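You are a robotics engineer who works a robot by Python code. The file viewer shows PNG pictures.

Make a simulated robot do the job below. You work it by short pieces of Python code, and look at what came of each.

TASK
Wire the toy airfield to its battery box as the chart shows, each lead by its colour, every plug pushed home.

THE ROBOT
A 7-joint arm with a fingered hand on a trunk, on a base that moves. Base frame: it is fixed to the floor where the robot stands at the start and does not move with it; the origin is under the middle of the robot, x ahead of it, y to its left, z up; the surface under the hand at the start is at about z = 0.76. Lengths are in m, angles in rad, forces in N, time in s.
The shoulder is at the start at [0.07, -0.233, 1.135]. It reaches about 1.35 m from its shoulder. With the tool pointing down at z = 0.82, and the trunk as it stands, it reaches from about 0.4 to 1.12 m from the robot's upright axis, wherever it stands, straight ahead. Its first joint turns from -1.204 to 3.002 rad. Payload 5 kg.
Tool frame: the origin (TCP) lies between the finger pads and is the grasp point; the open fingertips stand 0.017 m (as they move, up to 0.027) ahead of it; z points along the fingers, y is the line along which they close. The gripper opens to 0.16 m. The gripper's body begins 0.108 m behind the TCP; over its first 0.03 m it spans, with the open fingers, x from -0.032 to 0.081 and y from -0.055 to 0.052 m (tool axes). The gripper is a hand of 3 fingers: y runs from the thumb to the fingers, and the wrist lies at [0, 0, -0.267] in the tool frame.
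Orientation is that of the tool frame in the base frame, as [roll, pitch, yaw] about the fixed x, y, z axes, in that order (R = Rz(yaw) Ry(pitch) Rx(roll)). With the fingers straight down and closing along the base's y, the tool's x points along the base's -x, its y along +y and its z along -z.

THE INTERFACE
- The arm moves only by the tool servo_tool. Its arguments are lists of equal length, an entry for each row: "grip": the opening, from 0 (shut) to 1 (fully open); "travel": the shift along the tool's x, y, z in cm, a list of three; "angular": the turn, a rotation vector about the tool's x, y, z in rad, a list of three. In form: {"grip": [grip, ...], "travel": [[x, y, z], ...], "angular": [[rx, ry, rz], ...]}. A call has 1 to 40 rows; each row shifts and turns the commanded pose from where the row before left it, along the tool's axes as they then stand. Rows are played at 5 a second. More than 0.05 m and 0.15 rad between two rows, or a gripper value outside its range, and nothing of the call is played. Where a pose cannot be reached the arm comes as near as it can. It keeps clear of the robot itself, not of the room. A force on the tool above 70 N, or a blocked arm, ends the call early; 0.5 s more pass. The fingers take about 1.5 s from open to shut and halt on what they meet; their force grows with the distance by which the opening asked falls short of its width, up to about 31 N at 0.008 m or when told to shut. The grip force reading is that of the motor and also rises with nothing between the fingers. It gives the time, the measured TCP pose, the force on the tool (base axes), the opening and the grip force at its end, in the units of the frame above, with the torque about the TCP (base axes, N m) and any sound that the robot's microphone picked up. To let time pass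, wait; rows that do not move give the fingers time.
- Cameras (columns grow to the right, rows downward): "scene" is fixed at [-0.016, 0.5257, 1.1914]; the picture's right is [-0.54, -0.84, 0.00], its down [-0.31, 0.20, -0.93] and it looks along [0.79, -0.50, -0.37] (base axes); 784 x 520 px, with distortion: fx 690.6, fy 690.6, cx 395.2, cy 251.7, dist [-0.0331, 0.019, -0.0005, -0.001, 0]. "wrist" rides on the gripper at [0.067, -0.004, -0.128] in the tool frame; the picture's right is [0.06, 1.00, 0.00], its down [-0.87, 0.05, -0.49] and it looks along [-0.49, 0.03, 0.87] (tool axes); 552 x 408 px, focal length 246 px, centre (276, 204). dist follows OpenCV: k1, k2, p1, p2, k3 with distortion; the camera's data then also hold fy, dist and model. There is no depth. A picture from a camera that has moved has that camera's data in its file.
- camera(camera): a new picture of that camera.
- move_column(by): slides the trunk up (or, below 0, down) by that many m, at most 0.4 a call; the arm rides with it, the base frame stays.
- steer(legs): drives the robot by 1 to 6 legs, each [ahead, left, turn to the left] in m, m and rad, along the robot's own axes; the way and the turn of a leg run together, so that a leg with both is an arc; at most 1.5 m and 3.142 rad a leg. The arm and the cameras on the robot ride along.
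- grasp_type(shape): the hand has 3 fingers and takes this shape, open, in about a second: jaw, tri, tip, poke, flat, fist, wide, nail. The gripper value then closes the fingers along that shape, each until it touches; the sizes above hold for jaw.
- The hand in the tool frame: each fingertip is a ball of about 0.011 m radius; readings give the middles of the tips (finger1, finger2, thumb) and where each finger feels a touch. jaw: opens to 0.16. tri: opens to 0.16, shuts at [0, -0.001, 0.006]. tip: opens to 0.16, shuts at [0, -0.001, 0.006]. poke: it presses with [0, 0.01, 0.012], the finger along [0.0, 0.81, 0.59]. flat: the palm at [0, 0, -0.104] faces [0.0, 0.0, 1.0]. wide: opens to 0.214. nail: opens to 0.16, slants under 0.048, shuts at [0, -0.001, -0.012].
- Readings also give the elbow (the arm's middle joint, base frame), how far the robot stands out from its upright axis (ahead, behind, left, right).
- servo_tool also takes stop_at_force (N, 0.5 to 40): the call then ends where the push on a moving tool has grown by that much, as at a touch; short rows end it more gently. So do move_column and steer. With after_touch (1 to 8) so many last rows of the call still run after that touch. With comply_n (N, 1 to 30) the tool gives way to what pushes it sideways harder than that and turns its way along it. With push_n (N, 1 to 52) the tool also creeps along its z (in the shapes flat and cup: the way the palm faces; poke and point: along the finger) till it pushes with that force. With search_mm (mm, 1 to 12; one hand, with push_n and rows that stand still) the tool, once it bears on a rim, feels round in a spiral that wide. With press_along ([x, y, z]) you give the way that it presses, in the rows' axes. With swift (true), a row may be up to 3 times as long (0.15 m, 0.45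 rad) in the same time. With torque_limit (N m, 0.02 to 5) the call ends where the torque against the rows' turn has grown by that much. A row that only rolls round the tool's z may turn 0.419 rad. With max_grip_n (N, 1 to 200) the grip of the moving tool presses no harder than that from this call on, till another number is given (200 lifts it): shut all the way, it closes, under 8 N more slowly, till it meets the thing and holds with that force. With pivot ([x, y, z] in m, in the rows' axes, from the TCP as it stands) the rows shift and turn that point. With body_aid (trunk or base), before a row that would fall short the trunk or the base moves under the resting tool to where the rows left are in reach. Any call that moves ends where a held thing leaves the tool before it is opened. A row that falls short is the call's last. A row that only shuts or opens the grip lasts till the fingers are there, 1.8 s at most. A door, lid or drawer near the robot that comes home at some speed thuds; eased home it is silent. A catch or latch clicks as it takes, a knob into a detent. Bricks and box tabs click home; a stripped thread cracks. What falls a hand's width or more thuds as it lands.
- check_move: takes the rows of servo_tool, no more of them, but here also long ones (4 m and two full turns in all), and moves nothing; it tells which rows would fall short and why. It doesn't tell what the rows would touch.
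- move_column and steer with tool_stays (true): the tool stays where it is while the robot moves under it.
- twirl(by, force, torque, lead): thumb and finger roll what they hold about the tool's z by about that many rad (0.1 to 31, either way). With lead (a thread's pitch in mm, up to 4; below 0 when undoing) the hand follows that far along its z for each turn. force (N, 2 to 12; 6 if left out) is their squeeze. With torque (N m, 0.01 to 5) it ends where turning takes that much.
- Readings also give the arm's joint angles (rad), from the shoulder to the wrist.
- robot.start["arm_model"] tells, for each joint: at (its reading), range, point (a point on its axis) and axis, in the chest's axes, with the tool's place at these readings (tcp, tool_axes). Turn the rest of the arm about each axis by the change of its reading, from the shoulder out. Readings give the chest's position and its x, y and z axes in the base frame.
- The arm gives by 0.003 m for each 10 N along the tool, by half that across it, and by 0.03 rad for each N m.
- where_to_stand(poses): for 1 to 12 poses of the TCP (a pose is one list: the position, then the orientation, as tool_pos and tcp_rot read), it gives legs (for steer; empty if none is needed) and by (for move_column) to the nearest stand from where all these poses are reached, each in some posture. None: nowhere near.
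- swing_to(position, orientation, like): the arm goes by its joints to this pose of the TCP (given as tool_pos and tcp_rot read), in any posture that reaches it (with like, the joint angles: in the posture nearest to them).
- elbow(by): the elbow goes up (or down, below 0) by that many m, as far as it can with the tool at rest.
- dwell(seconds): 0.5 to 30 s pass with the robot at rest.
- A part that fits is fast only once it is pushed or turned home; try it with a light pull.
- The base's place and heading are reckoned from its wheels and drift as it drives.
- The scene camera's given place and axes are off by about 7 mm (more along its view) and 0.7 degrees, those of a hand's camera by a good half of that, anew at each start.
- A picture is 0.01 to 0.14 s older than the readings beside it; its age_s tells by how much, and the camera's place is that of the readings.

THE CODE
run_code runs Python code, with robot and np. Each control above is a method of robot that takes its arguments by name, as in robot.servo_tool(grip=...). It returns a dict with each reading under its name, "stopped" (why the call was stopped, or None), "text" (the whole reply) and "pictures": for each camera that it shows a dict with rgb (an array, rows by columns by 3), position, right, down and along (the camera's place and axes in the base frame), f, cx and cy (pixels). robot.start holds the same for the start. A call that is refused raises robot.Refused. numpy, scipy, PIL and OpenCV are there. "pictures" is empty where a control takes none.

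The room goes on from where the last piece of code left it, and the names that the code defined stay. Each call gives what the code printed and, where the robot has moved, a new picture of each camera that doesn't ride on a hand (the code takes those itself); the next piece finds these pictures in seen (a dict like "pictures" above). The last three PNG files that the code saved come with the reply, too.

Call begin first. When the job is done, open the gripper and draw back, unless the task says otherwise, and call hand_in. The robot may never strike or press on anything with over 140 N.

Request:
begin()

```text
The code runs in /workdir/runs/start0.
time_s: 0.0
tool_pos: [0.6641, 0.2053, 1.054]
tcp_rot: [3.141, -0.002, 3.141]
wrist_force: [0.7, -0.6, 0.3]
ft_torque: [0.0, -0.01, 0.01]
opening: 0.1599
gripper_force: 0.0
shape: jaw
fingertips: [[0.0157, 0.0897, 0.0066], [-0.0149, 0.0902, 0.0073], [0.0001, -0.0923, 0.0049]]
joint angles: [2.119, 0.035, -1.681, 1.607, -1.461, 0.539, 1.573]
elbow: [0.5523, -0.2144, 1.4246]
trunk travel left (down, up): [-0.525, 0.415]
robot x, y, heading: [0.0001, -0.0009, -0.002]
stands out: [0.715, 0.28, 0.307, 0.311]
chest position: [0.0051, -0.0007, 1.1349]
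chest axes: [[1.0, 0.0, -0.0046], [0.0, 1.0, 0.0011], [0.0046, -0.0011, 1.0]]
at 0 s; pictures: scene
```

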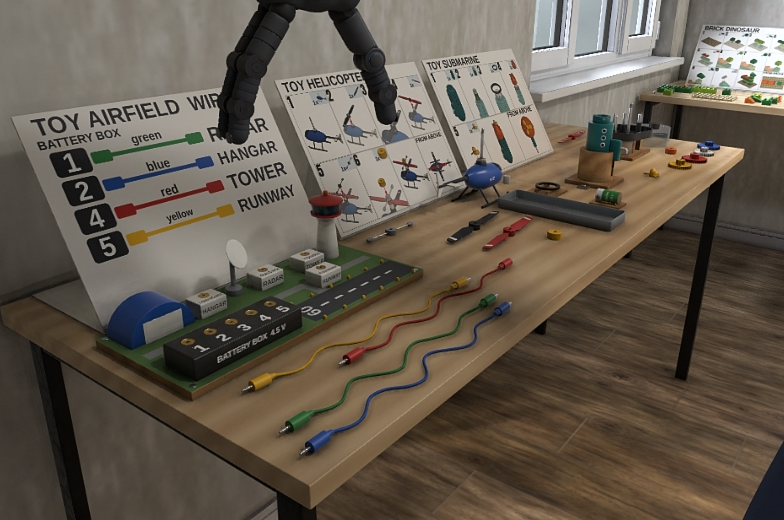

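```python
from PIL import Image
import cv2, json
print(robot.start.keys())
print(robot.start['arm_model'])
r=robot.camera(camera='wrist')
print(r['text'])
p=r['pictures']['wrist']
print({k:v for k,v in p.items() if k!='rgb'})
Image.fromarray(p['rgb']).resize((1104,816),Image.LANCZOS).save('w.png')
s=robot.start['pictures']['scene']
print({k:v for k,v in s.items() if k!='rgb'})
Image.fromarray(s['rgb'][60:480,0:540]).resize((1620,1260),Image.LANCZOS).save('s.png')
```

```text
dict_keys(['stopped', 'text', 'time_s', 'tool_pos', 'tcp_rot', 'wrist_force', 'ft_torque', 'opening', 'gripper_force', 'shape', 'fingertips', 'joint angles', 'elbow', 'trunk travel left (down, up)', 'robot x, y, heading', 'stands out', 'chest position', 'chest axes', 'pictures', 'arm_model'])
{'at': [2.11831, 0.03473, -1.68093, 1.60692, -1.46067, 0.54018, 1.57202], 'range': [[-1.15192, 2.96706], [-0.40143, 2.56563], [-2.56563, 2.56563], [0.03491, 2.51327], [-1.46608, 1.46608], [-2.00713, 2.00713], [-3.00197, 3.00197]], 'point': [[0.0648, -0.1441, 0.001], [0.0648, -0.232, 0.0011], [0.2082, -0.2378, 0.0894], [0.546, -0.2138, 0.2926], [0.602, 0.2079, 0.2717], [0.6511, 0.2078, 0.1913], [0.6515, 0.2077, 0.1363]], 'axis': [[0.0, -1.0, 0.0011], [0.5244, -0.0009, -0.8514], [0.8509, -0.0342, 0.5242], [-0.518, 0.1107, 0.8482], [0.8535, 0.0018, 0.5211], [-0.0011, 1.0, -0.0017], [0.008, -0.0016, -1.0]], 'slides': [False, False, False, False, False, False, False], 'tcp': [0.6532, 0.2074, -0.0754], 'tool_axes': [[-1.0, 0.0001, -0.008], [0.0001, 1.0, -0.0016], [0.008, -0.0016, -1.0]]}
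taken
{'position': array([0.5959, 0.2023, 1.1801]), 'right': array([-6.230e-02,  9.981e-01,  1.000e-04]), 'down': array([0.87  , 0.0543, 0.49  ]), 'along': array([ 0.4892,  0.0306, -0.8717]), 'f': 246.2, 'cx': 276.0, 'cy': 204.0, 'age_s': 0.083}
{'position': array([-0.016 ,  0.5257,  1.1914]), 'right': array([-0.5357, -0.8444,  0.    ]), 'down': array([-0.3103,  0.1968, -0.9301]), 'along': array([ 0.7854, -0.4982, -0.3674]), 'f': 690.6, 'cx': 395.2, 'cy': 251.7, 'fy': 690.6, 'dist': array([-0.0331,  0.019 , -0.0005, -0.001 ,  0.    ]), 'model': 'radial', 'age_s': 0.079}
at 0 s; pictures: w.png, s.png
```

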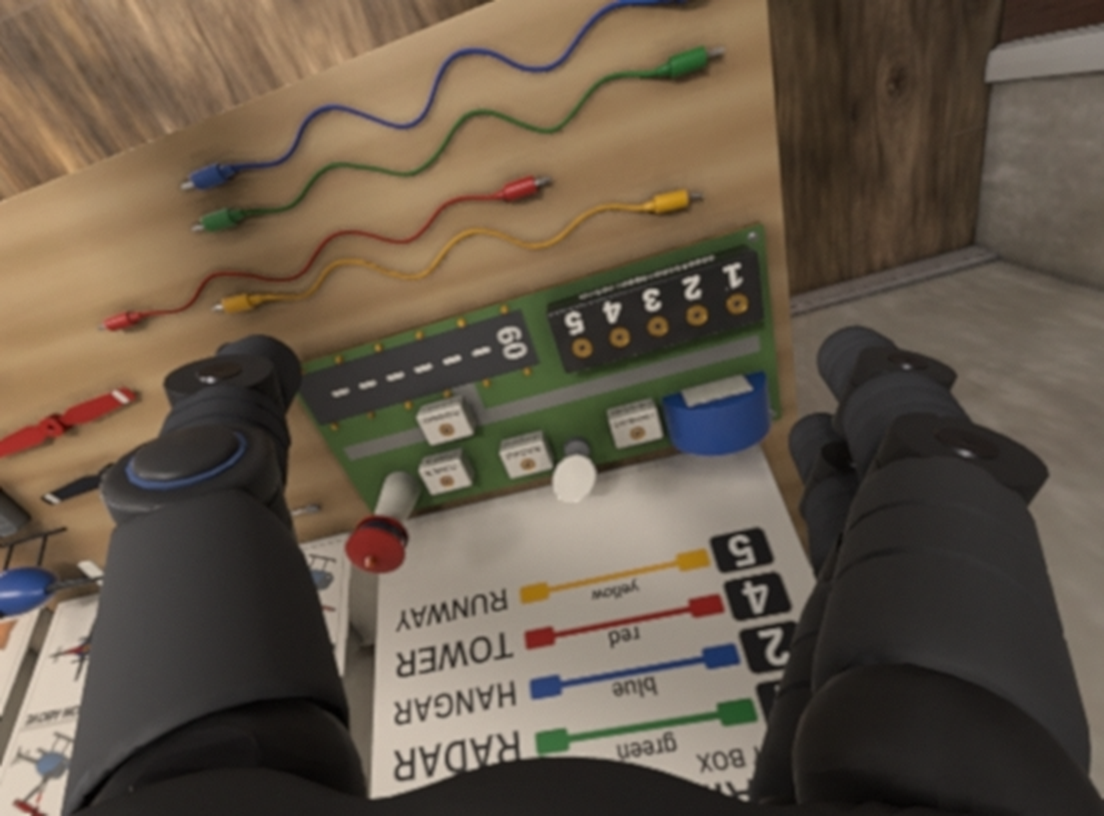

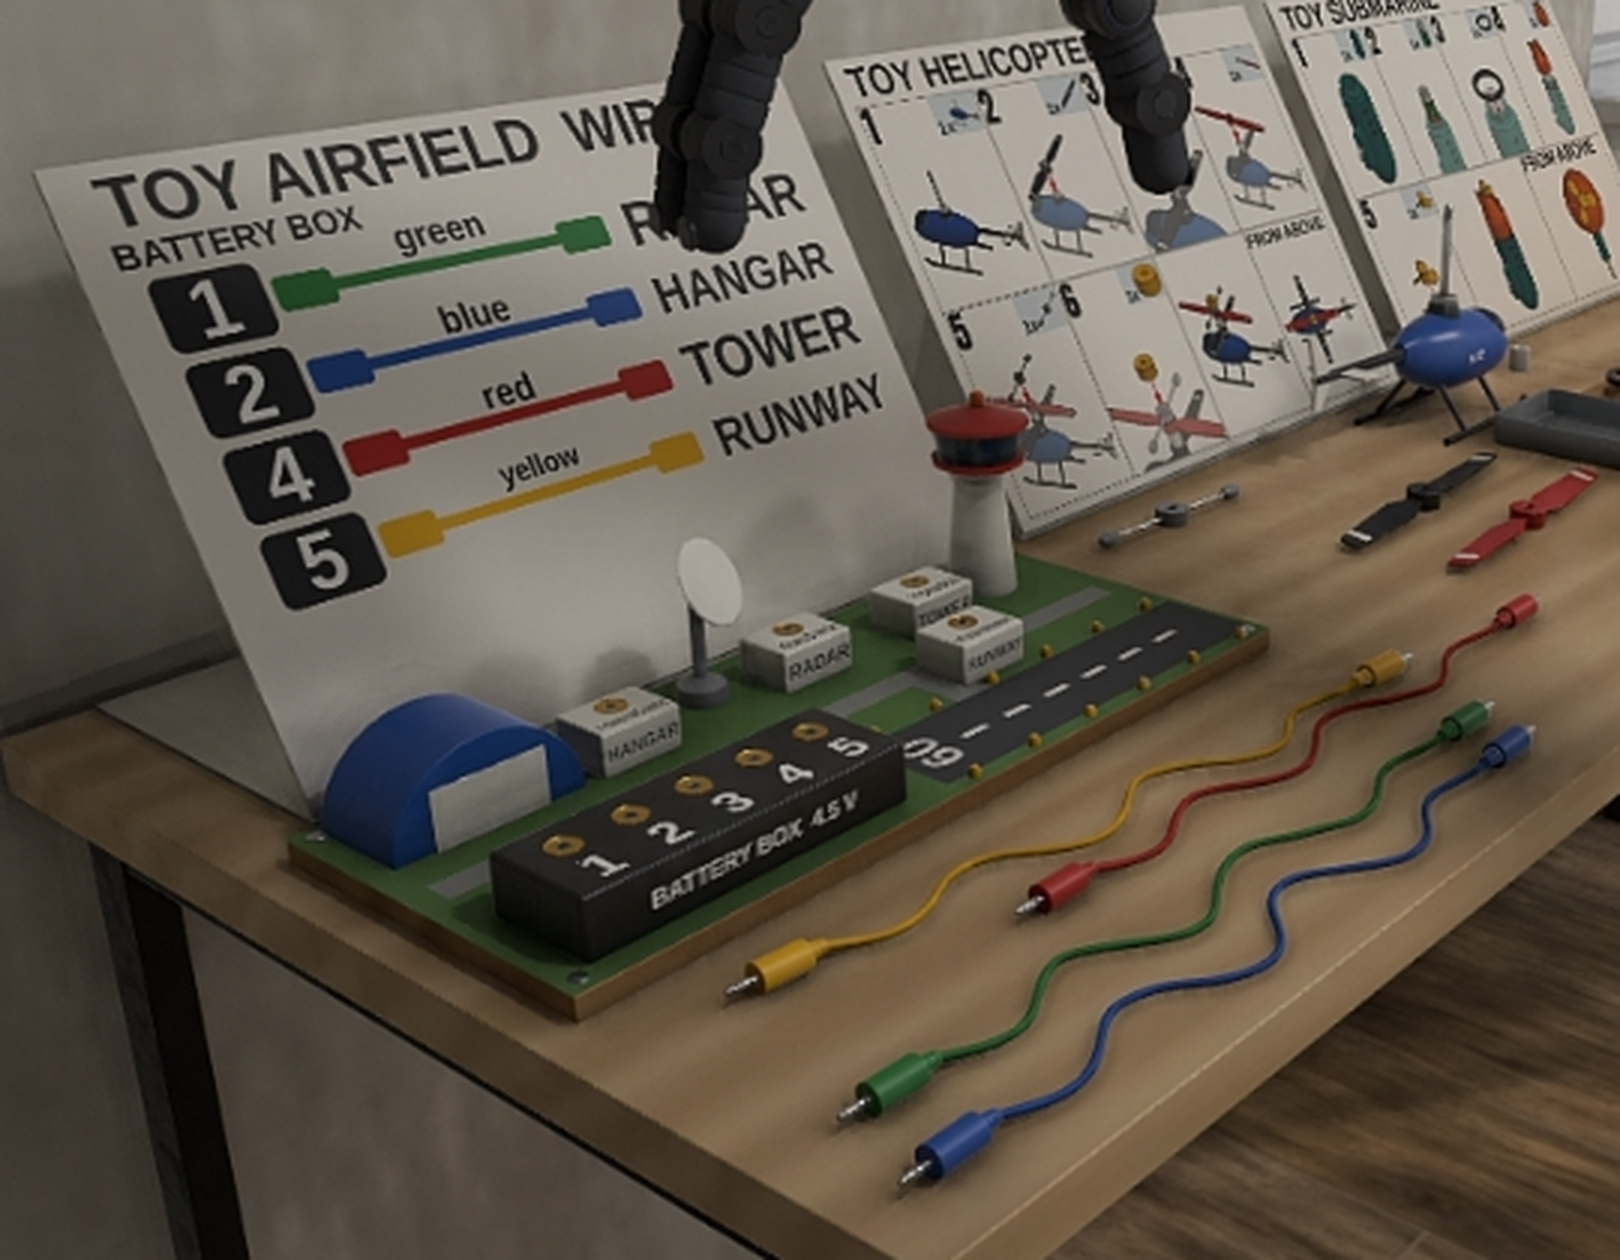

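```python
from scipy.spatial.transform import Rotation as Rot
np.set_printoptions(precision=4,suppress=True,linewidth=160)
def camR(p):
    M=np.array([p['right'],p['down'],p['along']],float).T
    U,S,Vt=np.linalg.svd(M); return U@Vt
def ray(p,u,v):
    if 'dist' in p:
        K=np.array([[p['f'],0,p['cx']],[0,p.get('fy',p['f']),p['cy']],[0,0,1]])
        x,y=cv2.undistortPoints(np.array([[[u,v]]],float),K,np.array(p['dist']))[0,0]
    else: x,y=(u-p['cx'])/p['f'],(v-p['cy'])/p['f']
    d=camR(p)@np.array([x,y,1.]); return np.array(p['position'],float),d/np.linalg.norm(d)
def proj(p,X):
    X=np.atleast_2d(X); c=(X-p['position'])@camR(p)
    if 'dist' in p:
        K=np.array([[p['f'],0,p['cx']],[0,p.get('fy',p['f']),p['cy']],[0,0,1]])
        return cv2.projectPoints(c,np.zeros(3),np.zeros(3),K,np.array(p['dist']))[0][:,0].squeeze()
    return np.stack([c[:,0]/c[:,2]*p['f']+p['cx'],c[:,1]/c[:,2]*p['f']+p['cy']],1).squeeze()
def onz(p,u,v,z):
    o,d=ray(p,u,v); return o+d*(z-o[2])/d[2]
def tri(obs):
    A=np.zeros((3,3));b=np.zeros(3);rs=[ray(*o) for o in obs]
    for o,d in rs:
        M=np.eye(3)-np.outer(d,d);A+=M;b+=M@o
    X=np.linalg.solve(A,b)
    return X,np.array([np.linalg.norm(np.cross(X-o,d)) for o,d in rs])
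w0=p; s0=s
pts={'1':((737,304),(563,846)),'2':((697,315),(629,814)),'3':((657,326),(692,784)),'4':((620,337),(752,757)),'5':((582,348),(810,731)),
'HANGAR':((637,432),(610,707)),'RADAR':((527,463),(789,630)),'TOWER':((446,481),(914,582)),'RUNWAY':((446,429),(961,622)),
'towertop':((371,562),(977,397)),'dish':((574,478),(710,582)),
'yelL':((670,203),(782,964)),'yelR':((235,304),(1383,668)),'redL':((521,189),(1066,887)),'redR':((121,321),(1518,610)),'grnL':((686,62),(897,1083)),'grnR':((218,219),(1466,720)),'bluR':((209,177),(1507,746)),
'screw':((753,235),(578,978))}
for k,(a,b) in pts.items():
    X,e=tri([(w0,a[0]/2-.25,a[1]/2-.25),(s0,b[0]/3-.33,b[1]/3+60-.33)]);print(k,X,e)
print('bluL',onz(s0,955/3,1147/3+60,0.767))
```

```text
1 [0.7041 0.3534 0.8034] [0.0007 0.0007]
2 [0.7147 0.3238 0.804 ] [0.0007 0.0007]
3 [0.7257 0.2938 0.8042] [0.0006 0.0006]
4 [0.7363 0.2647 0.8044] [0.0014 0.0014]
5 [0.7476 0.2345 0.8041] [0.0018 0.0018]
HANGAR [0.8304 0.2944 0.7972] [0.0002 0.0002]
RADAR [0.8702 0.194  0.7978] [0.0015 0.0015]
TOWER [0.8965 0.1156 0.7973] [0.0022 0.0022]
RUNWAY [0.8377 0.118  0.7962] [0.0021 0.0021]
towertop [0.9168 0.0671 0.8835] [0.0037 0.0037]
dish [0.8552 0.2361 0.8371] [0.0014 0.0014]
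yelL [0.6376 0.2951 0.7667] [0.002 0.002]
yelR [ 0.743  -0.0699  0.7606] [0.0036 0.0036]
redL [0.6339 0.1766 0.7647] [0.0044 0.0044]
redR [ 0.7657 -0.1782  0.7593] [0.0049 0.0049]
grnL [0.5471 0.29   0.7649] [0.0023 0.0023]
grnR [ 0.6724 -0.066   0.7606] [0.0036 0.0036]
bluR [ 0.6417 -0.0654  0.7596] [0.0037 0.0037]
screw [0.657  0.3649 0.7733] [0.0002 0.0002]
bluL [0.4996 0.2883 0.767 ]
at 0 s; pictures: none, as the robot has not moved
```

```python
last=robot.start
def Rof(r): return Rot.from_euler('xyz',r['tcp_rot']).as_matrix()
def Pof(r): return np.array(r['tool_pos'],float)
G=1.0
def upd(r):
    global last
    if 'tool_pos' in r: last=r
    return r
def brief(r=None):
    r=r or last
    print('t',r['time_s'],'pos',r['tool_pos'],'rot',r['tcp_rot'],'F',r['wrist_force'],'T',r['ft_torque'],'open',r['opening'],'gf',r['gripper_force'],'stop',r['stopped'])
    print('   tips',r['fingertips'],'q',r['joint angles'], {k:v for k,v in r.items() if k not in robot.start and k!='pictures'})
def rows_to(P,R,P0=None,R0=None,step=0.03,astep=0.12,n=None):
    P0=Pof(last) if P0 is None else P0; R0=Rof(last) if R0 is None else R0
    rv=Rot.from_matrix(R0.T@R).as_rotvec(); d=np.array(P)-P0
    if n is None: n=int(max(1,np.ceil(np.linalg.norm(d)/step),np.ceil(np.linalg.norm(rv)/astep)))
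    T=[];A=[];Rc=R0.copy()
    for i in range(n):
        T.append((Rc.T@d/n*100).tolist());A.append((rv/n).tolist());Rc=Rc@Rot.from_rotvec(rv/n).as_matrix()
    return T,A
def go(P,R=None,g=None,step=0.03,astep=0.12,hold=0,**kw):
    global G
    if g is not None: G=g
    R=Rof(last) if R is None else R
    T,A=rows_to(P,R,step=step,astep=astep)
    T+= [[0,0,0]]*hold; A+=[[0,0,0]]*hold
    for i in range(0,len(T),40):
        r=upd(robot.servo_tool(grip=[G]*len(T[i:i+40]),travel=T[i:i+40],angular=A[i:i+40],**kw))
        if r['stopped']: print('STOPPED',r['stopped']);break
    return r
def grip(g,n=1,**kw):
    global G
    G=g
    return upd(robot.servo_tool(grip=[g]*n,travel=[[0,0,0]]*n,angular=[[0,0,0]]*n,**kw))
def chk(P,R,P0=None,R0=None):
    T,A=rows_to(P,R,n=8)
    return robot.check_move(grip=[G]*len(T),travel=T,angular=A)['text']
def Rdown(yaw):
    # tool x horizontal at heading yaw (camera side), z down
    x=np.array([np.cos(yaw),np.sin(yaw),0]);z=np.array([0,0,-1.]);return np.array([x,np.cross(z,x),z]).T
def Ry(a): return Rot.from_rotvec([0,a,0]).as_matrix()
def Rx(a): return Rot.from_rotvec([a,0,0]).as_matrix()
def Rz(a): return Rot.from_rotvec([0,0,a]).as_matrix()
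shots=[]
def shot(c='wrist'):
    p=robot.camera(camera=c)['pictures'][c]; p['tcp']=Pof(last);p['R']=Rof(last);p['cam']=c;shots.append(p);p['i']=len(shots)-1;return p
def save(p,name,box=None,k=2):
    im=p['rgb']
    if box is not None:
        x0,y0,x1,y1=[int(b) for b in box]; im=np.array(Image.fromarray(im).crop((x0,y0,x1,y1)))
    Image.fromarray(im).resize((im.shape[1]*k,im.shape[0]*k),Image.BICUBIC).save(name)
r=upd(robot.grasp_type(shape='nail'));print(r['text'])
R=Rdown(np.pi+np.radians(20))
print(chk([0.62,0.2,0.93],R))
r=go([0.62,0.2,0.93],R);print(r['text'])
save(shot(),'w.png')
```

```text
time_s: 0.9
tool_pos: [0.6636, 0.2053, 1.054]
tcp_rot: [3.139, -0.002, 3.141]
wrist_force: [0.1, -0.2, -0.4]
ft_torque: [0.01, 0.03, 0.0]
opening: 0.1599
gripper_force: 0.0
shape: nail
fingertips: [[0.0157, 0.0897, 0.0066], [-0.0149, 0.0902, 0.0073], [0.0001, -0.0923, 0.0049]]
joint angles: [2.117, 0.035, -1.681, 1.607, -1.461, 0.541, 1.573]
elbow: [0.5515, -0.2157, 1.4231]
trunk travel left (down, up): [-0.525, 0.415]
robot x, y, heading: [0.0001, -0.0009, -0.002]
stands out: [0.715, 0.28, 0.307, 0.311]
chest position: [0.0051, -0.0007, 1.1349]
chest axes: [[1.0, 0.0, -0.0046], [0.0, 1.0, 0.0011], [0.0046, -0.0011, 1.0]]
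every row is in reach
fingertips at the last pose, as now bent (base frame): [[0.573, 0.28, 0.923], [0.602, 0.29, 0.923], [0.65, 0.114, 0.925]]
time_s: 3.1
tool_pos: [0.6177, 0.2003, 0.9299]
tcp_rot: [-3.138, -0.002, -2.798]
wrist_force: [0.6, 0.2, -0.2]
ft_torque: [-0.01, -0.04, -0.01]
opening: 0.16
gripper_force: 0.0
shape: nail
fingertips: [[0.0146, 0.0905, 0.0066], [-0.0147, 0.0901, 0.0058], [0.0001, -0.0923, 0.0049]]
joint angles: [2.135, 0.021, -1.883, 1.82, -1.143, 0.471, 1.466]
elbow: [0.5545, -0.2099, 1.4242]
joints allow a turn about the tool's z of: [1.571, -4.363]
trunk travel left (down, up): [-0.525, 0.415]
robot x, y, heading: [0.0001, -0.0009, -0.002]
stands out: [0.676, 0.28, 0.304, 0.313]
chest position: [0.005, -0.0007, 1.1352]
chest axes: [[1.0, 0.0, -0.0045], [0.0, 1.0, 0.001], [0.0045, -0.001, 1.0]]
at 3 s; pictures: scene, w.png
```

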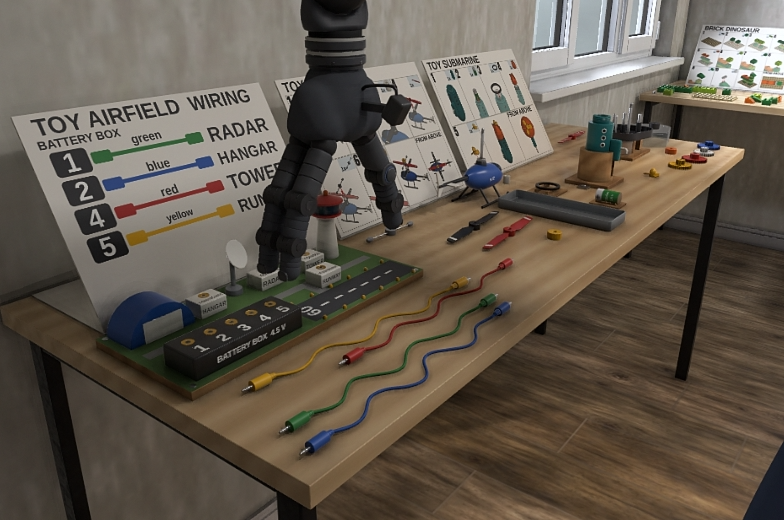

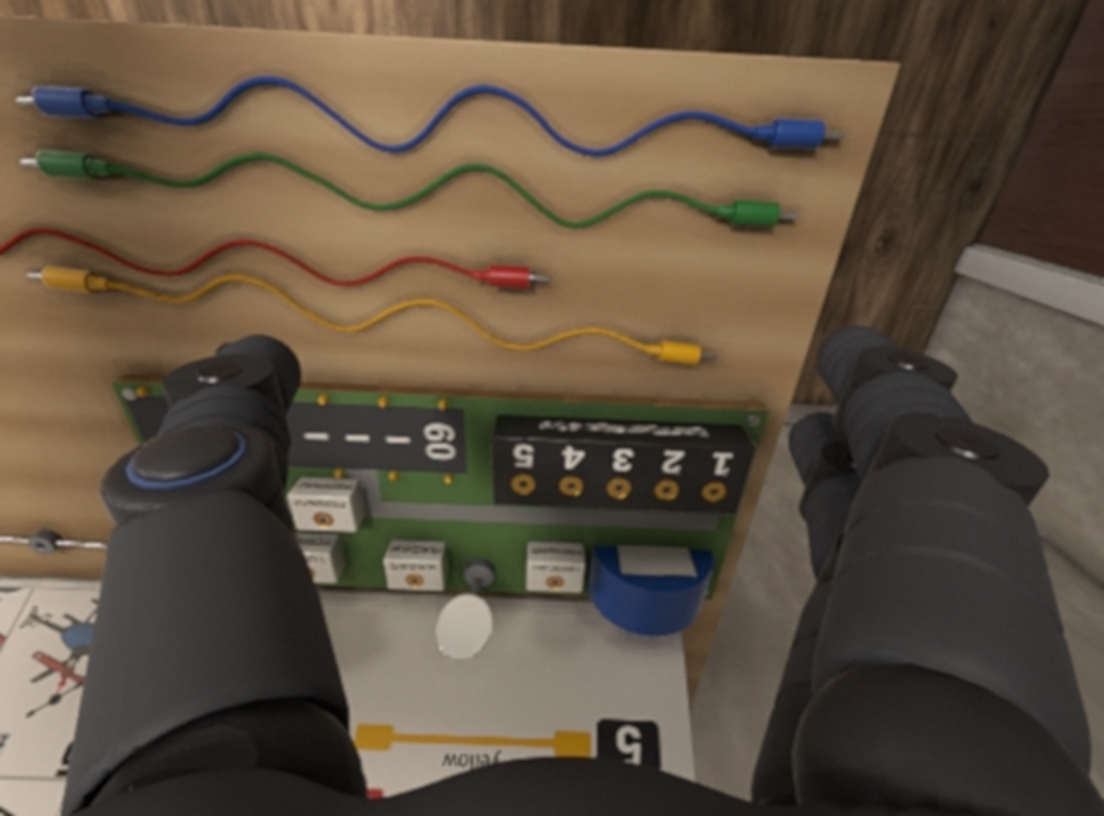

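```python
ims=[];ims2=[]
for sh in ['nail','tip','tri']:
    r=upd(robot.grasp_type(shape=sh))
    for g in [0.3,0.16,0.085]:
        r=grip(g,2);print(sh,g,r['opening'],r['fingertips'],r['gripper_force'])
        if g in (0.16,0.085):
            p=shot();q=shot('scene')
            ims.append(p['rgb'][100:408,120:432]);ims2.append(q['rgb'][90:300,240:420])
def mosaic(ims,nc,k,name):
    ims=list(ims)
    while len(ims)%nc: ims.append(np.zeros_like(ims[0]))
    im=np.vstack([np.hstack(ims[i:i+nc]) for i in range(0,len(ims),nc)])
    Image.fromarray(im).resize((int(im.shape[1]*k),int(im.shape[0]*k)),Image.BICUBIC).save(name)
def gam(im,g=0.6): return (255*(im/255.)**g).astype(np.uint8)
mosaic([gam(ims[i]) for i in [0,2,4,1,3,5]],3,1.6,'a.png');mosaic([gam(ims2[i]) for i in [0,2,4,1,3,5]],3,3,'b.png')
```

```text
nail 0.3 0.0484 [[0.0151, 0.0337, -0.0122], [-0.0156, 0.0342, -0.0122], [-0.0008, -0.036, -0.013]] 0.1
nail 0.16 0.0246 [[0.0145, 0.0227, -0.0116], [-0.0149, 0.0227, -0.0121], [-0.0001, -0.0251, -0.013]] 0.1
nail 0.085 0.0119 [[0.0154, 0.0165, -0.0116], [-0.0144, 0.0168, -0.0114], [0.0003, -0.0187, -0.0126]] 0.0
tip 0.3 0.0474 [[0.0149, 0.0337, 0.0059], [-0.0149, 0.0342, 0.0058], [0.0004, -0.0357, 0.0051]] 0.1
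tip 0.16 0.0235 [[0.0148, 0.0227, 0.0072], [-0.0155, 0.0229, 0.007], [-0.0001, -0.0252, 0.0047]] 0.0
tip 0.085 0.0142 [[0.0148, 0.0183, 0.0065], [-0.0154, 0.0182, 0.0062], [0.0002, -0.0193, 0.0047]] 0.1
tri 0.3 0.0481 [[0.0148, 0.0341, 0.0056], [-0.0148, 0.0339, 0.0062], [-0.0002, -0.0354, 0.0053]] 0.1
tri 0.16 0.0252 [[0.0147, 0.0231, 0.0056], [-0.0152, 0.0232, 0.0066], [0.0005, -0.0238, 0.005]] 0.1
tri 0.085 0.0114 [[0.0147, 0.0127, 0.0048], [-0.015, 0.0133, 0.0065], [0.0004, -0.0122, 0.0033]] 0.0
at 21 s; pictures: scene, a.png, b.png
```

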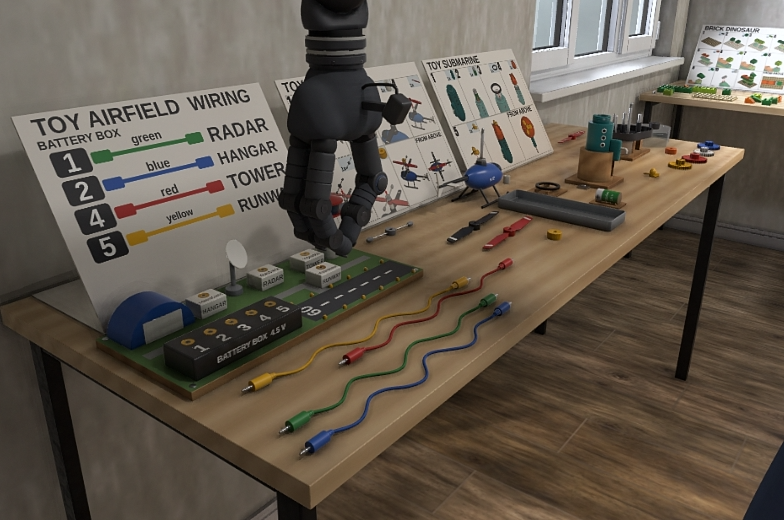

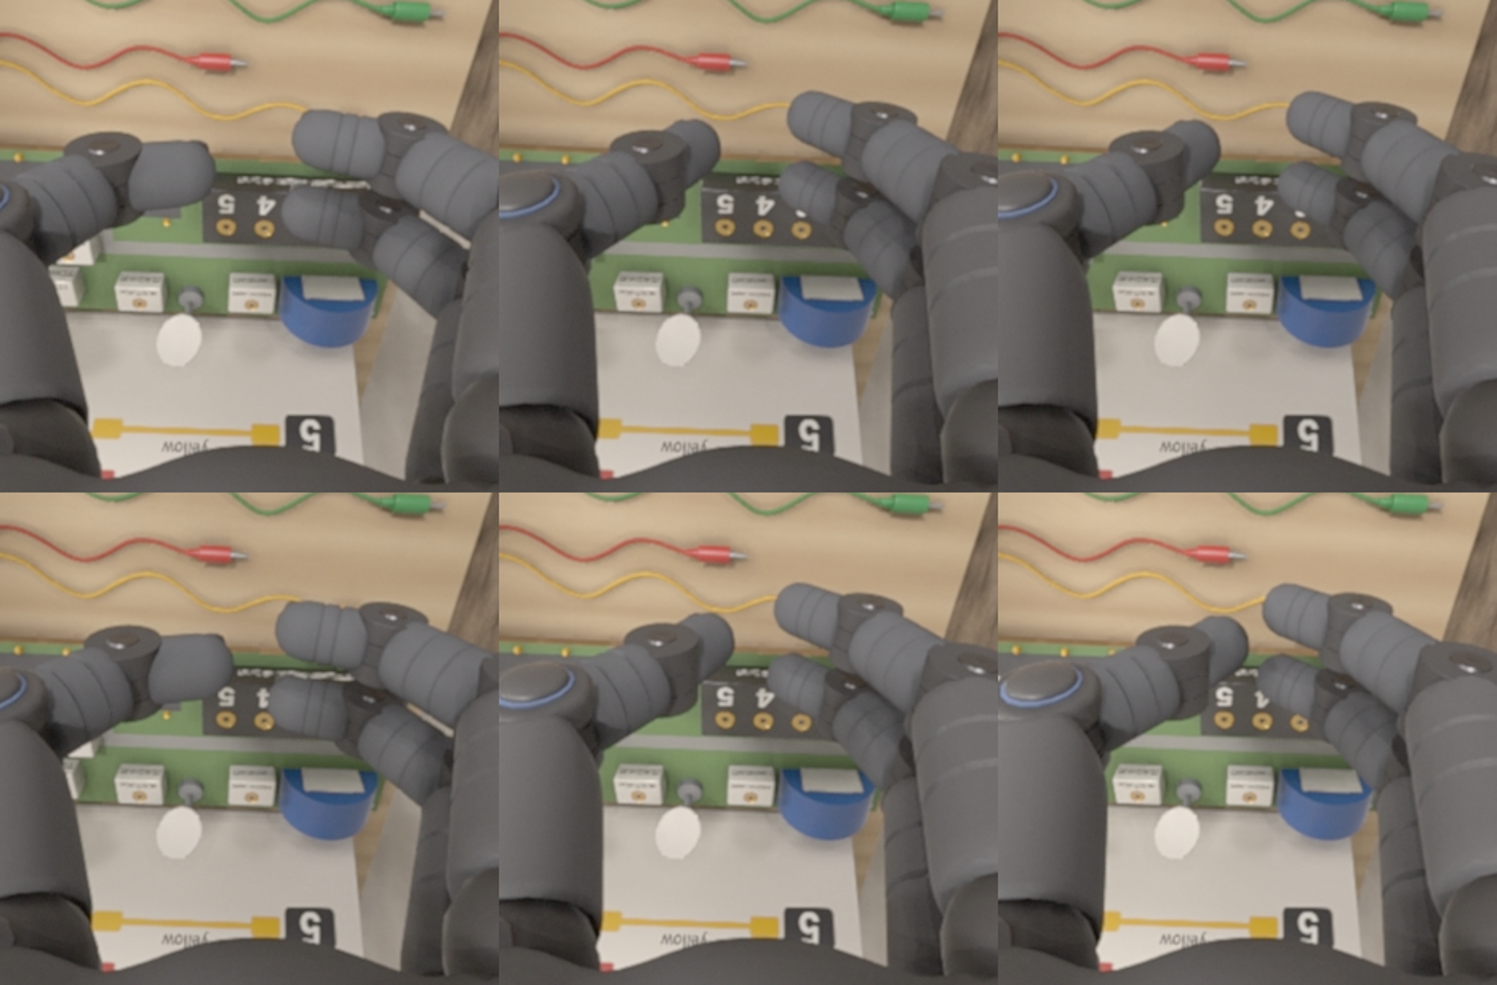

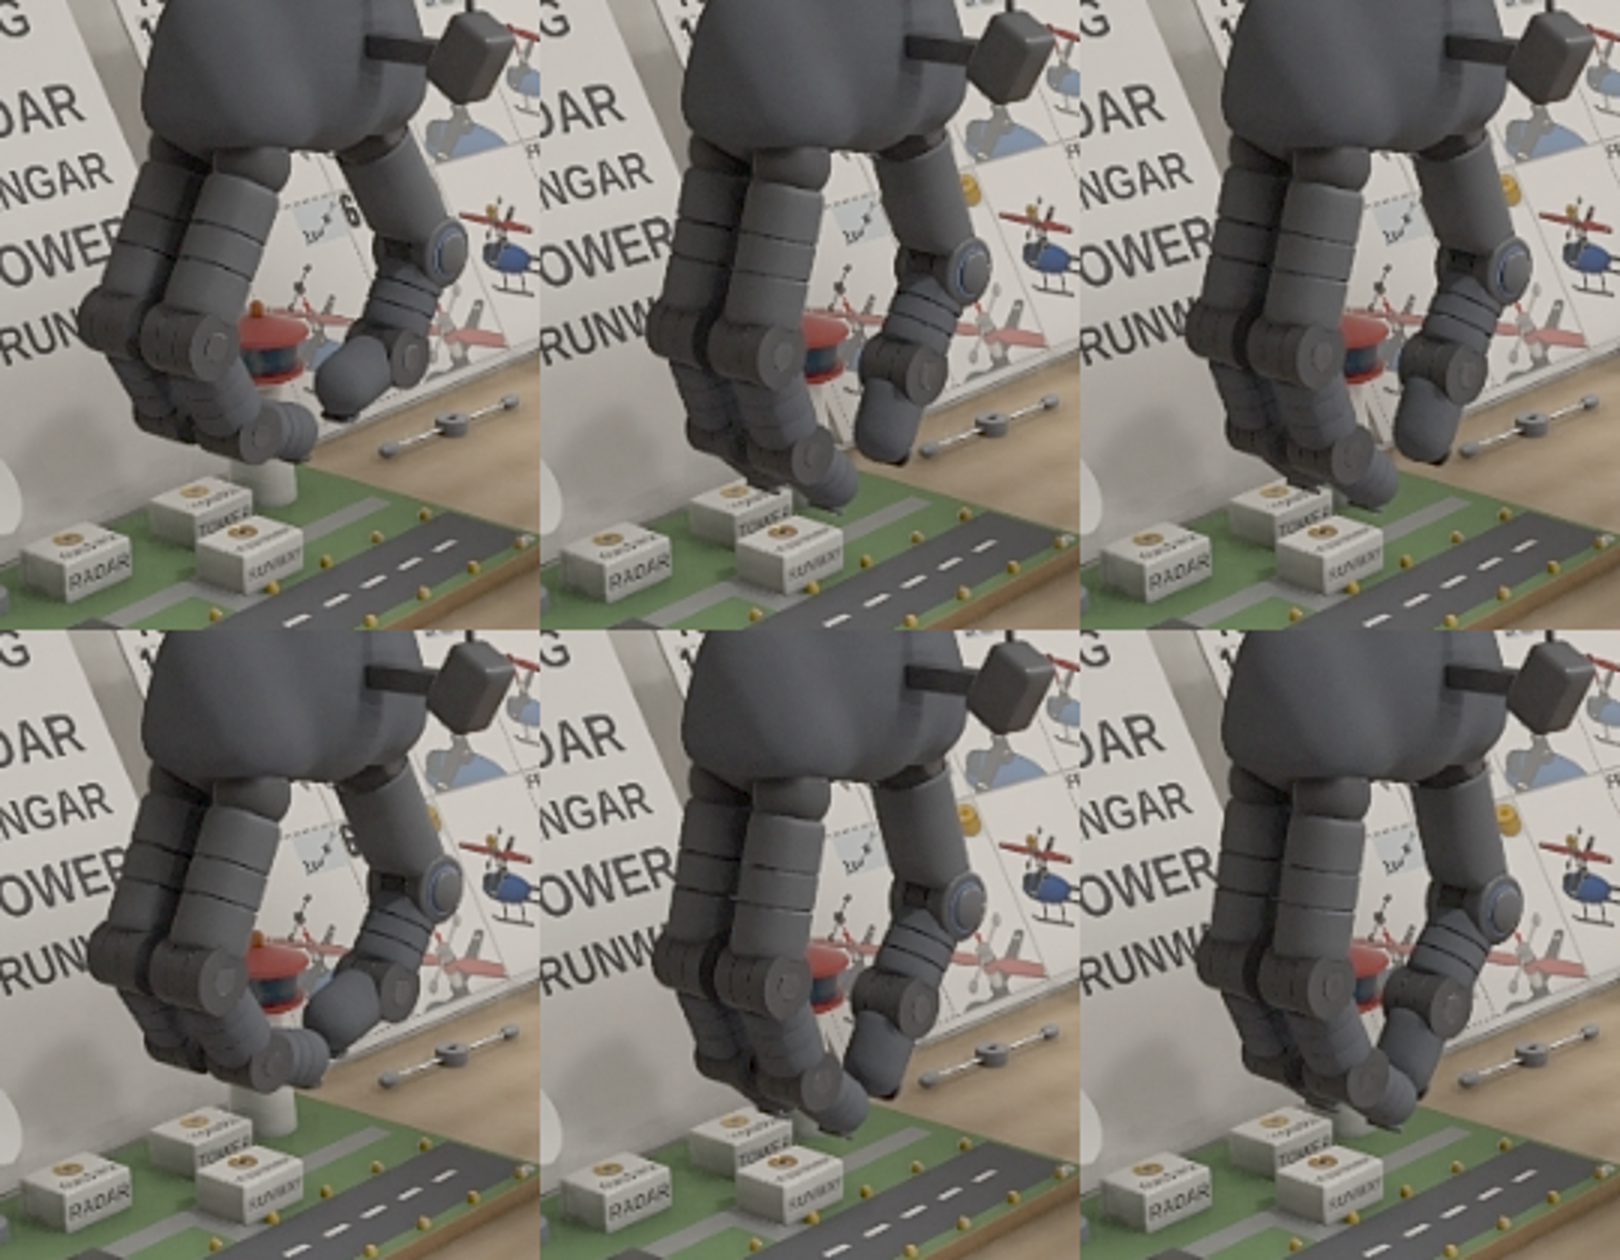

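```python
U=np.array([0.344,-0.939,0]);U/=np.linalg.norm(U);N=np.array([-U[1],U[0],0]);O=np.array([0.7041,0.3534,0]);Z=np.array([0,0,1.])
def B(a,b,z): return O+a*U+b*N+z*Z
def toB(X): X=np.array(X)-O; return np.array([X@U,X@N,X[2]])
yN=np.arctan2(N[1],N[0])
r=upd(robot.grasp_type(shape='jaw'));G=1.0
cal=[]
for (a,b,z,dy) in [(0.06,0.03,0.87,0),(0.20,0.02,0.92,0),(0.10,-0.10,0.83,0)]:
    r=go(B(a,b,z),Rdown(yN+np.pi+dy),hold=2);brief()
    cal.append(shot())
for i,p in enumerate(cal): save(p,f'c{i}.png')
```

```text
t 24.4 pos [0.7545, 0.3082, 0.8684] rot [-3.14, -0.002, -2.785] F [0.0, 0.0, -0.1] T [0.0, 0.0, -0.03] open 0.159 gf 0.0 stop None
   tips [[0.014, 0.0895, 0.0061], [-0.0155, 0.0901, 0.0061], [0.0001, -0.0918, 0.005]] q [2.021, -0.232, -2.042, 1.304, -1.121, 0.567, 1.206] {'mean force': [0.65, 0.43, 0.26], "joints allow a turn about the tool's z of": [1.92, -1.92]}
t 26.2 pos [0.7912, 0.1736, 0.9229] rot [3.137, 0.004, -2.787] F [-0.6, 0.7, -0.4] T [0.0, -0.03, 0.04] open 0.159 gf 0.0 stop None
   tips [[0.014, 0.0895, 0.0061], [-0.0155, 0.0901, 0.0061], [0.0001, -0.0918, 0.005]] q [2.101, -0.017, -2.068, 1.454, -1.122, 0.576, 1.117] {'mean force': [-0.28, -0.17, 0.3], "joints allow a turn about the tool's z of": [1.92, -4.538]}
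t 28.1 pos [0.6453, 0.2252, 0.8276] rot [-3.14, 0.002, -2.794] F [-0.6, 0.5, 0.5] T [-0.01, 0.03, -0.03] open 0.159 gf 0.0 stop None
   tips [[0.014, 0.0895, 0.0061], [-0.0155, 0.0901, 0.0061], [0.0001, -0.0918, 0.005]] q [2.009, -0.052, -1.974, 1.733, -1.086, 0.356, 1.438] {'mean force': [0.13, 0.36, -0.45], "joints allow a turn about the tool's z of": [1.571, -3.316]}
at 28 s; pictures: scene, c0.png, c1.png, c2.png
```

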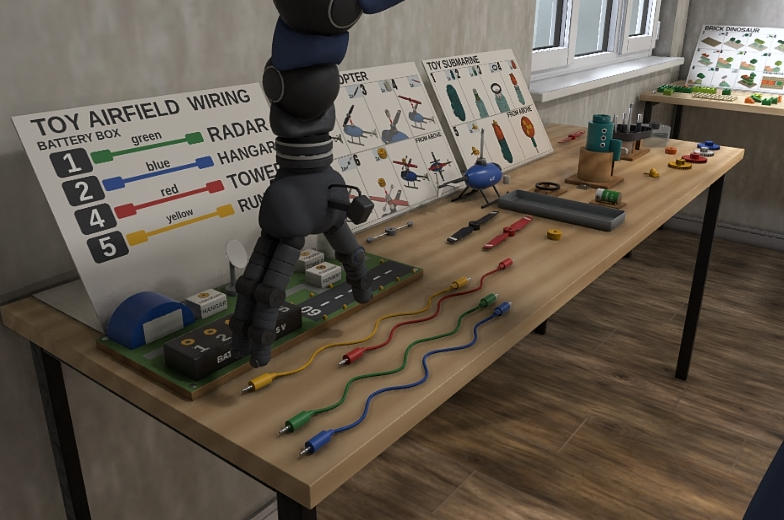

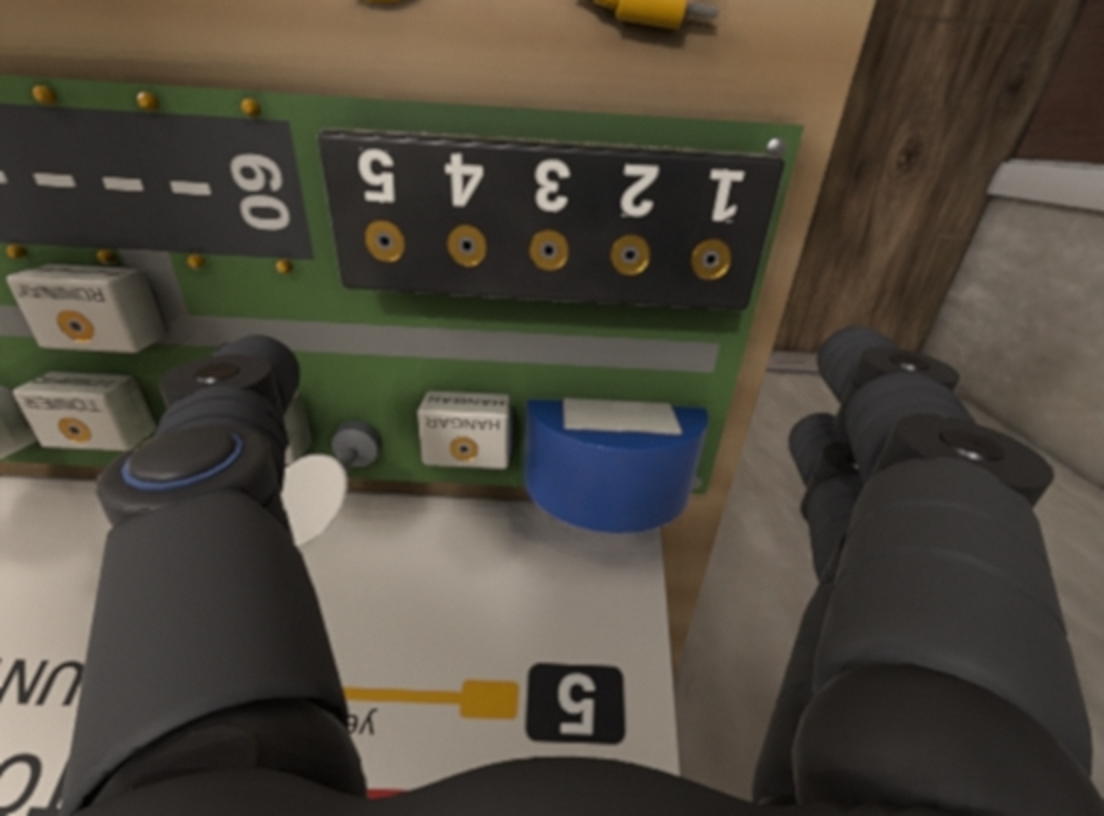

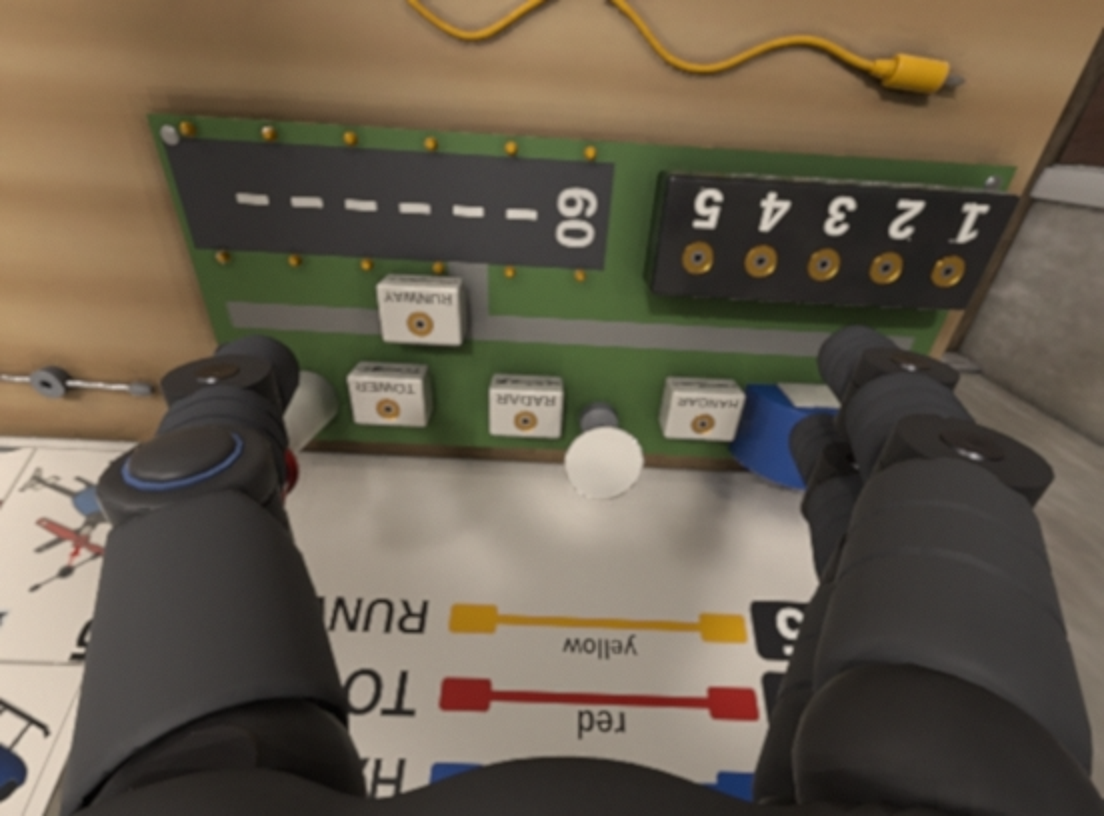

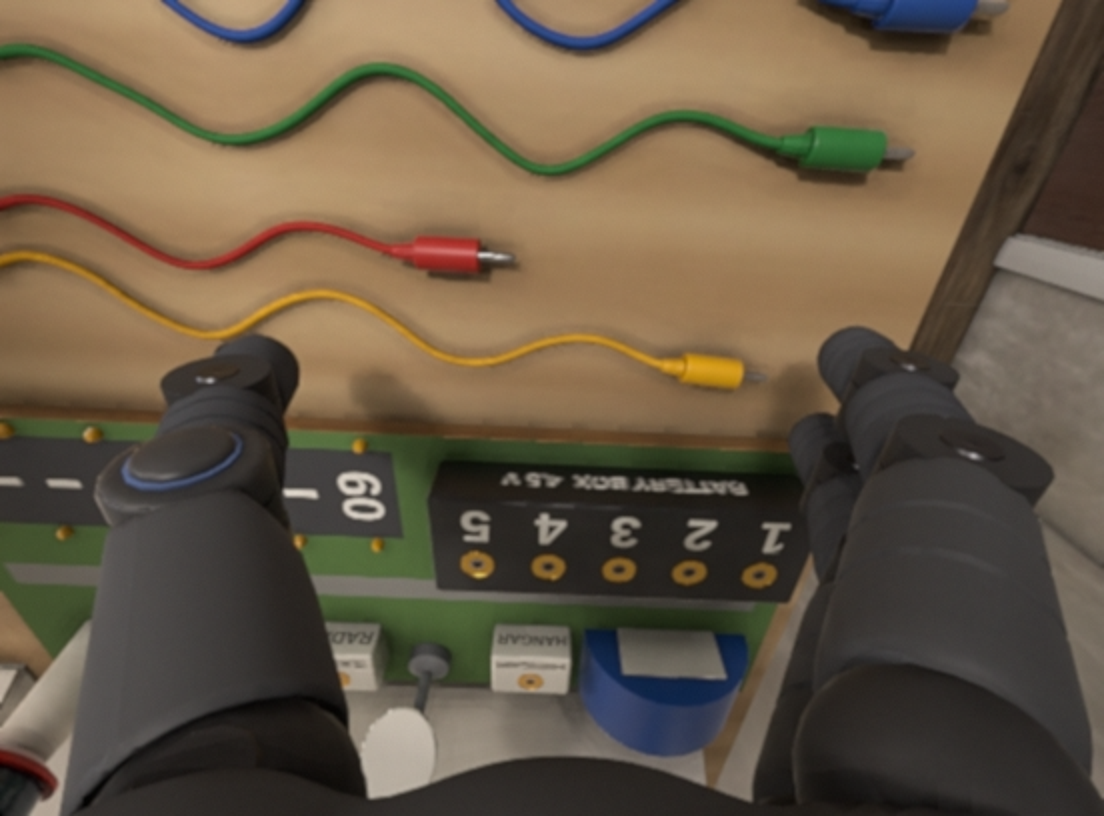

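```python
am=robot.start['arm_model']
AT=np.array(am['at']);PT=np.array(am['point']);AX=np.array(am['axis']);AX/=np.linalg.norm(AX,axis=1)[:,None];RG=np.array(am['range'])
TA=np.array(am['tool_axes']).T;u_,s_,v_=np.linalg.svd(TA);TA=u_@v_
def fk(q,chest=None,allp=False):
    R=np.eye(3);t=np.zeros(3);ps=[];axs=[]
    for i in range(7):
        ps.append(R@PT[i]+t);axs.append(R@AX[i])
        Ri=Rot.from_rotvec(AX[i]*(q[i]-AT[i])).as_matrix();ti=PT[i]-Ri@PT[i]
        t=R@ti+t;R=R@Ri
    P=R@np.array(am['tcp'])+t;Rt=R@TA
    C=np.array(last['chest position'] if chest is None else chest);CA=np.array(last['chest axes']).T
    if allp: return C+CA@P,CA@Rt,C+np.array(ps)@CA.T,np.array(axs)@CA.T
    return C+CA@P,CA@Rt
P_,R_=fk(last['joint angles']);print(P_,Pof(last),Rot.from_matrix(R_.T@Rof(last)).as_rotvec())
for (a,b,z,dy,tl) in [(0.10,-0.05,0.90,-0.8,0),(0.10,0.0,0.90,-1.57,0),(0.22,0.02,0.92,-1.57,0),(0.15,-0.02,0.92,0.0,0.4),(0.10,0.0,0.90,0.8,0),(0.10,0.0,0.90,1.4,0)]:
    R=Rdown(yN+np.pi+dy)@Ry(-tl)
    print(chk(B(a,b,z),R)[:200])
    r=go(B(a,b,z),R,hold=2);brief()
    cal.append(shot())
mosaic([p['rgb'] for p in cal[3:]],3,1,'a.png')
```

```text
[0.6421 0.2258 0.8313] [0.6453 0.2252 0.8276] [-0.0042  0.0069 -0.001 ]
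every row is in reach
fingertips at the last pose, as now bent (base frame): [[0.716, 0.329, 0.894], [0.743, 0.316, 0.894], [0.651, 0.159, 0.895]]
t 30.0 pos [0.6892, 0.2403, 0.8993] rot [3.139, 0.0, 2.691] F [-0.6, -0.2, -0.3] T [-0.02, -0.03, 0.02] open 0.159 gf 0.1 stop None
   tips [[0.014, 0.0895, 0.0061], [-0.0155, 0.0901, 0.0061], [0.0001, -0.0918, 0.005]] q [2.009, -0.049, -1.864, 1.583, -1.248, 0.426, 2.089] {'mean force': [0.17, -0.17, 0.26], "joints allow a turn about the tool's z of": [0.873, -3.84]}
every row is in reach
fingertips at the last pose, as now bent (base frame): [[0.819, 0.306, 0.894], [0.829, 0.278, 0.894], [0.653, 0.229, 0.896]]
t 32.0 pos [0.7405, 0.2611, 0.9008] rot [-3.136, 0.003, 1.924] F [-0.2, -0.2, 0.8] T [-0.02, 0.0, 0.0] open 0.159 gf 0.1 stop None
   tips [[0.014, 0.0895, 0.0061], [-0.0155, 0.0901, 0.0061], [0.0001, -0.0918, 0.005]] q [2.009, -0.12, -1.923, 1.408, -1.244, 0.492, 2.751] {'mean force': [-0.07, 0.4, 0.09], "joints allow a turn about the tool's z of": [0.349, -3.142]}
every row is in reach
fingertips at the last pose, as now bent (base frame): [[0.877, 0.199, 0.914], [0.888, 0.171, 0.914], [0.712, 0.122, 0.915]]
t 33.9 pos [0.7983, 0.1553, 0.9199] rot [3.141, -0.002, 1.924] F [0.5, 0.5, 0.1] T [0.03, 0.01, 0.01] open 0.159 gf 0.1 stop None
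   tips [[0.014, 0.0895, 0.0061], [-0.0155, 0.0901, 0.0061], [0.0001, -0.0918, 0.005]] q [2.037, 0.03, -1.983, 1.442, -1.237, 0.506, 2.62] {'mean force': [0.13, -0.06, -0.28], "joints allow a turn about the tool's z of": [0.349, -5.934]}
every row is in reach
fingertips at the last pose, as now bent (base frame): [[0.695, 0.284, 0.908], [0.721, 0.294, 0.92], [0.77, 0.118, 0.915]]
t 37.1 pos [0.7369, 0.2046, 0.9195] rot [-3.135, 0.402, -2.782] F [-0.2, 0.0, 1.0] T [-0.01, -0.02, 0.02] open 0.159 gf 0.0 stop None
   tips [[0.014, 0.0895, 0.0061], [-0.0155, 0.0901, 0.0061], [0.0001, -0.0918, 0.005]] q [2.231, 0.01, -2.094, 1.859, -0.874, 0.091, 1.494] {'mean force': [-0.16, -0.04, -0.13], "joints allow a turn about the tool's z of": [1.571, -2.967]}
every row is in reach
fingertips at the last pose, as now bent (base frame): [[0.65, 0.282, 0.894], [0.662, 0.309, 0.894], [0.822, 0.221, 0.895]]
t 39.9 pos [0.738, 0.2595, 0.8993] rot [3.138, -0.001, -2.002] F [1.4, -0.5, -1.1] T [0.01, 0.01, 0.0] open 0.159 gf 0.0 stop None
   tips [[0.014, 0.0895, 0.0061], [-0.0155, 0.0901, 0.0061], [0.0001, -0.0918, 0.005]] q [2.197, -0.19, -2.196, 1.484, -0.859, 0.67, 0.583] {'mean force': [0.08, -0.05, -0.14], "joints allow a turn about the tool's z of": [2.618, -1.396]}
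every row is in reach
fingertips at the last pose, as now bent (base frame): [[0.653, 0.227, 0.895], [0.648, 0.257, 0.895], [0.829, 0.276, 0.896]]
t 41.7 pos [0.739, 0.2584, 0.9008] rot [3.14, 0.003, -1.386] F [0.0, 0.2, 0.9] T [0.01, -0.01, -0.02] open 0.159 gf 0.1 stop None
   tips [[0.014, 0.0895, 0.0061], [-0.0155, 0.0901, 0.0061], [0.0001, -0.0918, 0.005]] q [2.194, -0.185, -2.189, 1.482, -0.871, 0.668, -0.044] {'mean force': [0.23, -0.22, 0.52], "joints allow a turn about the tool's z of": [3.316, -1.396]}
at 42 s; pictures: scene, a.png
```

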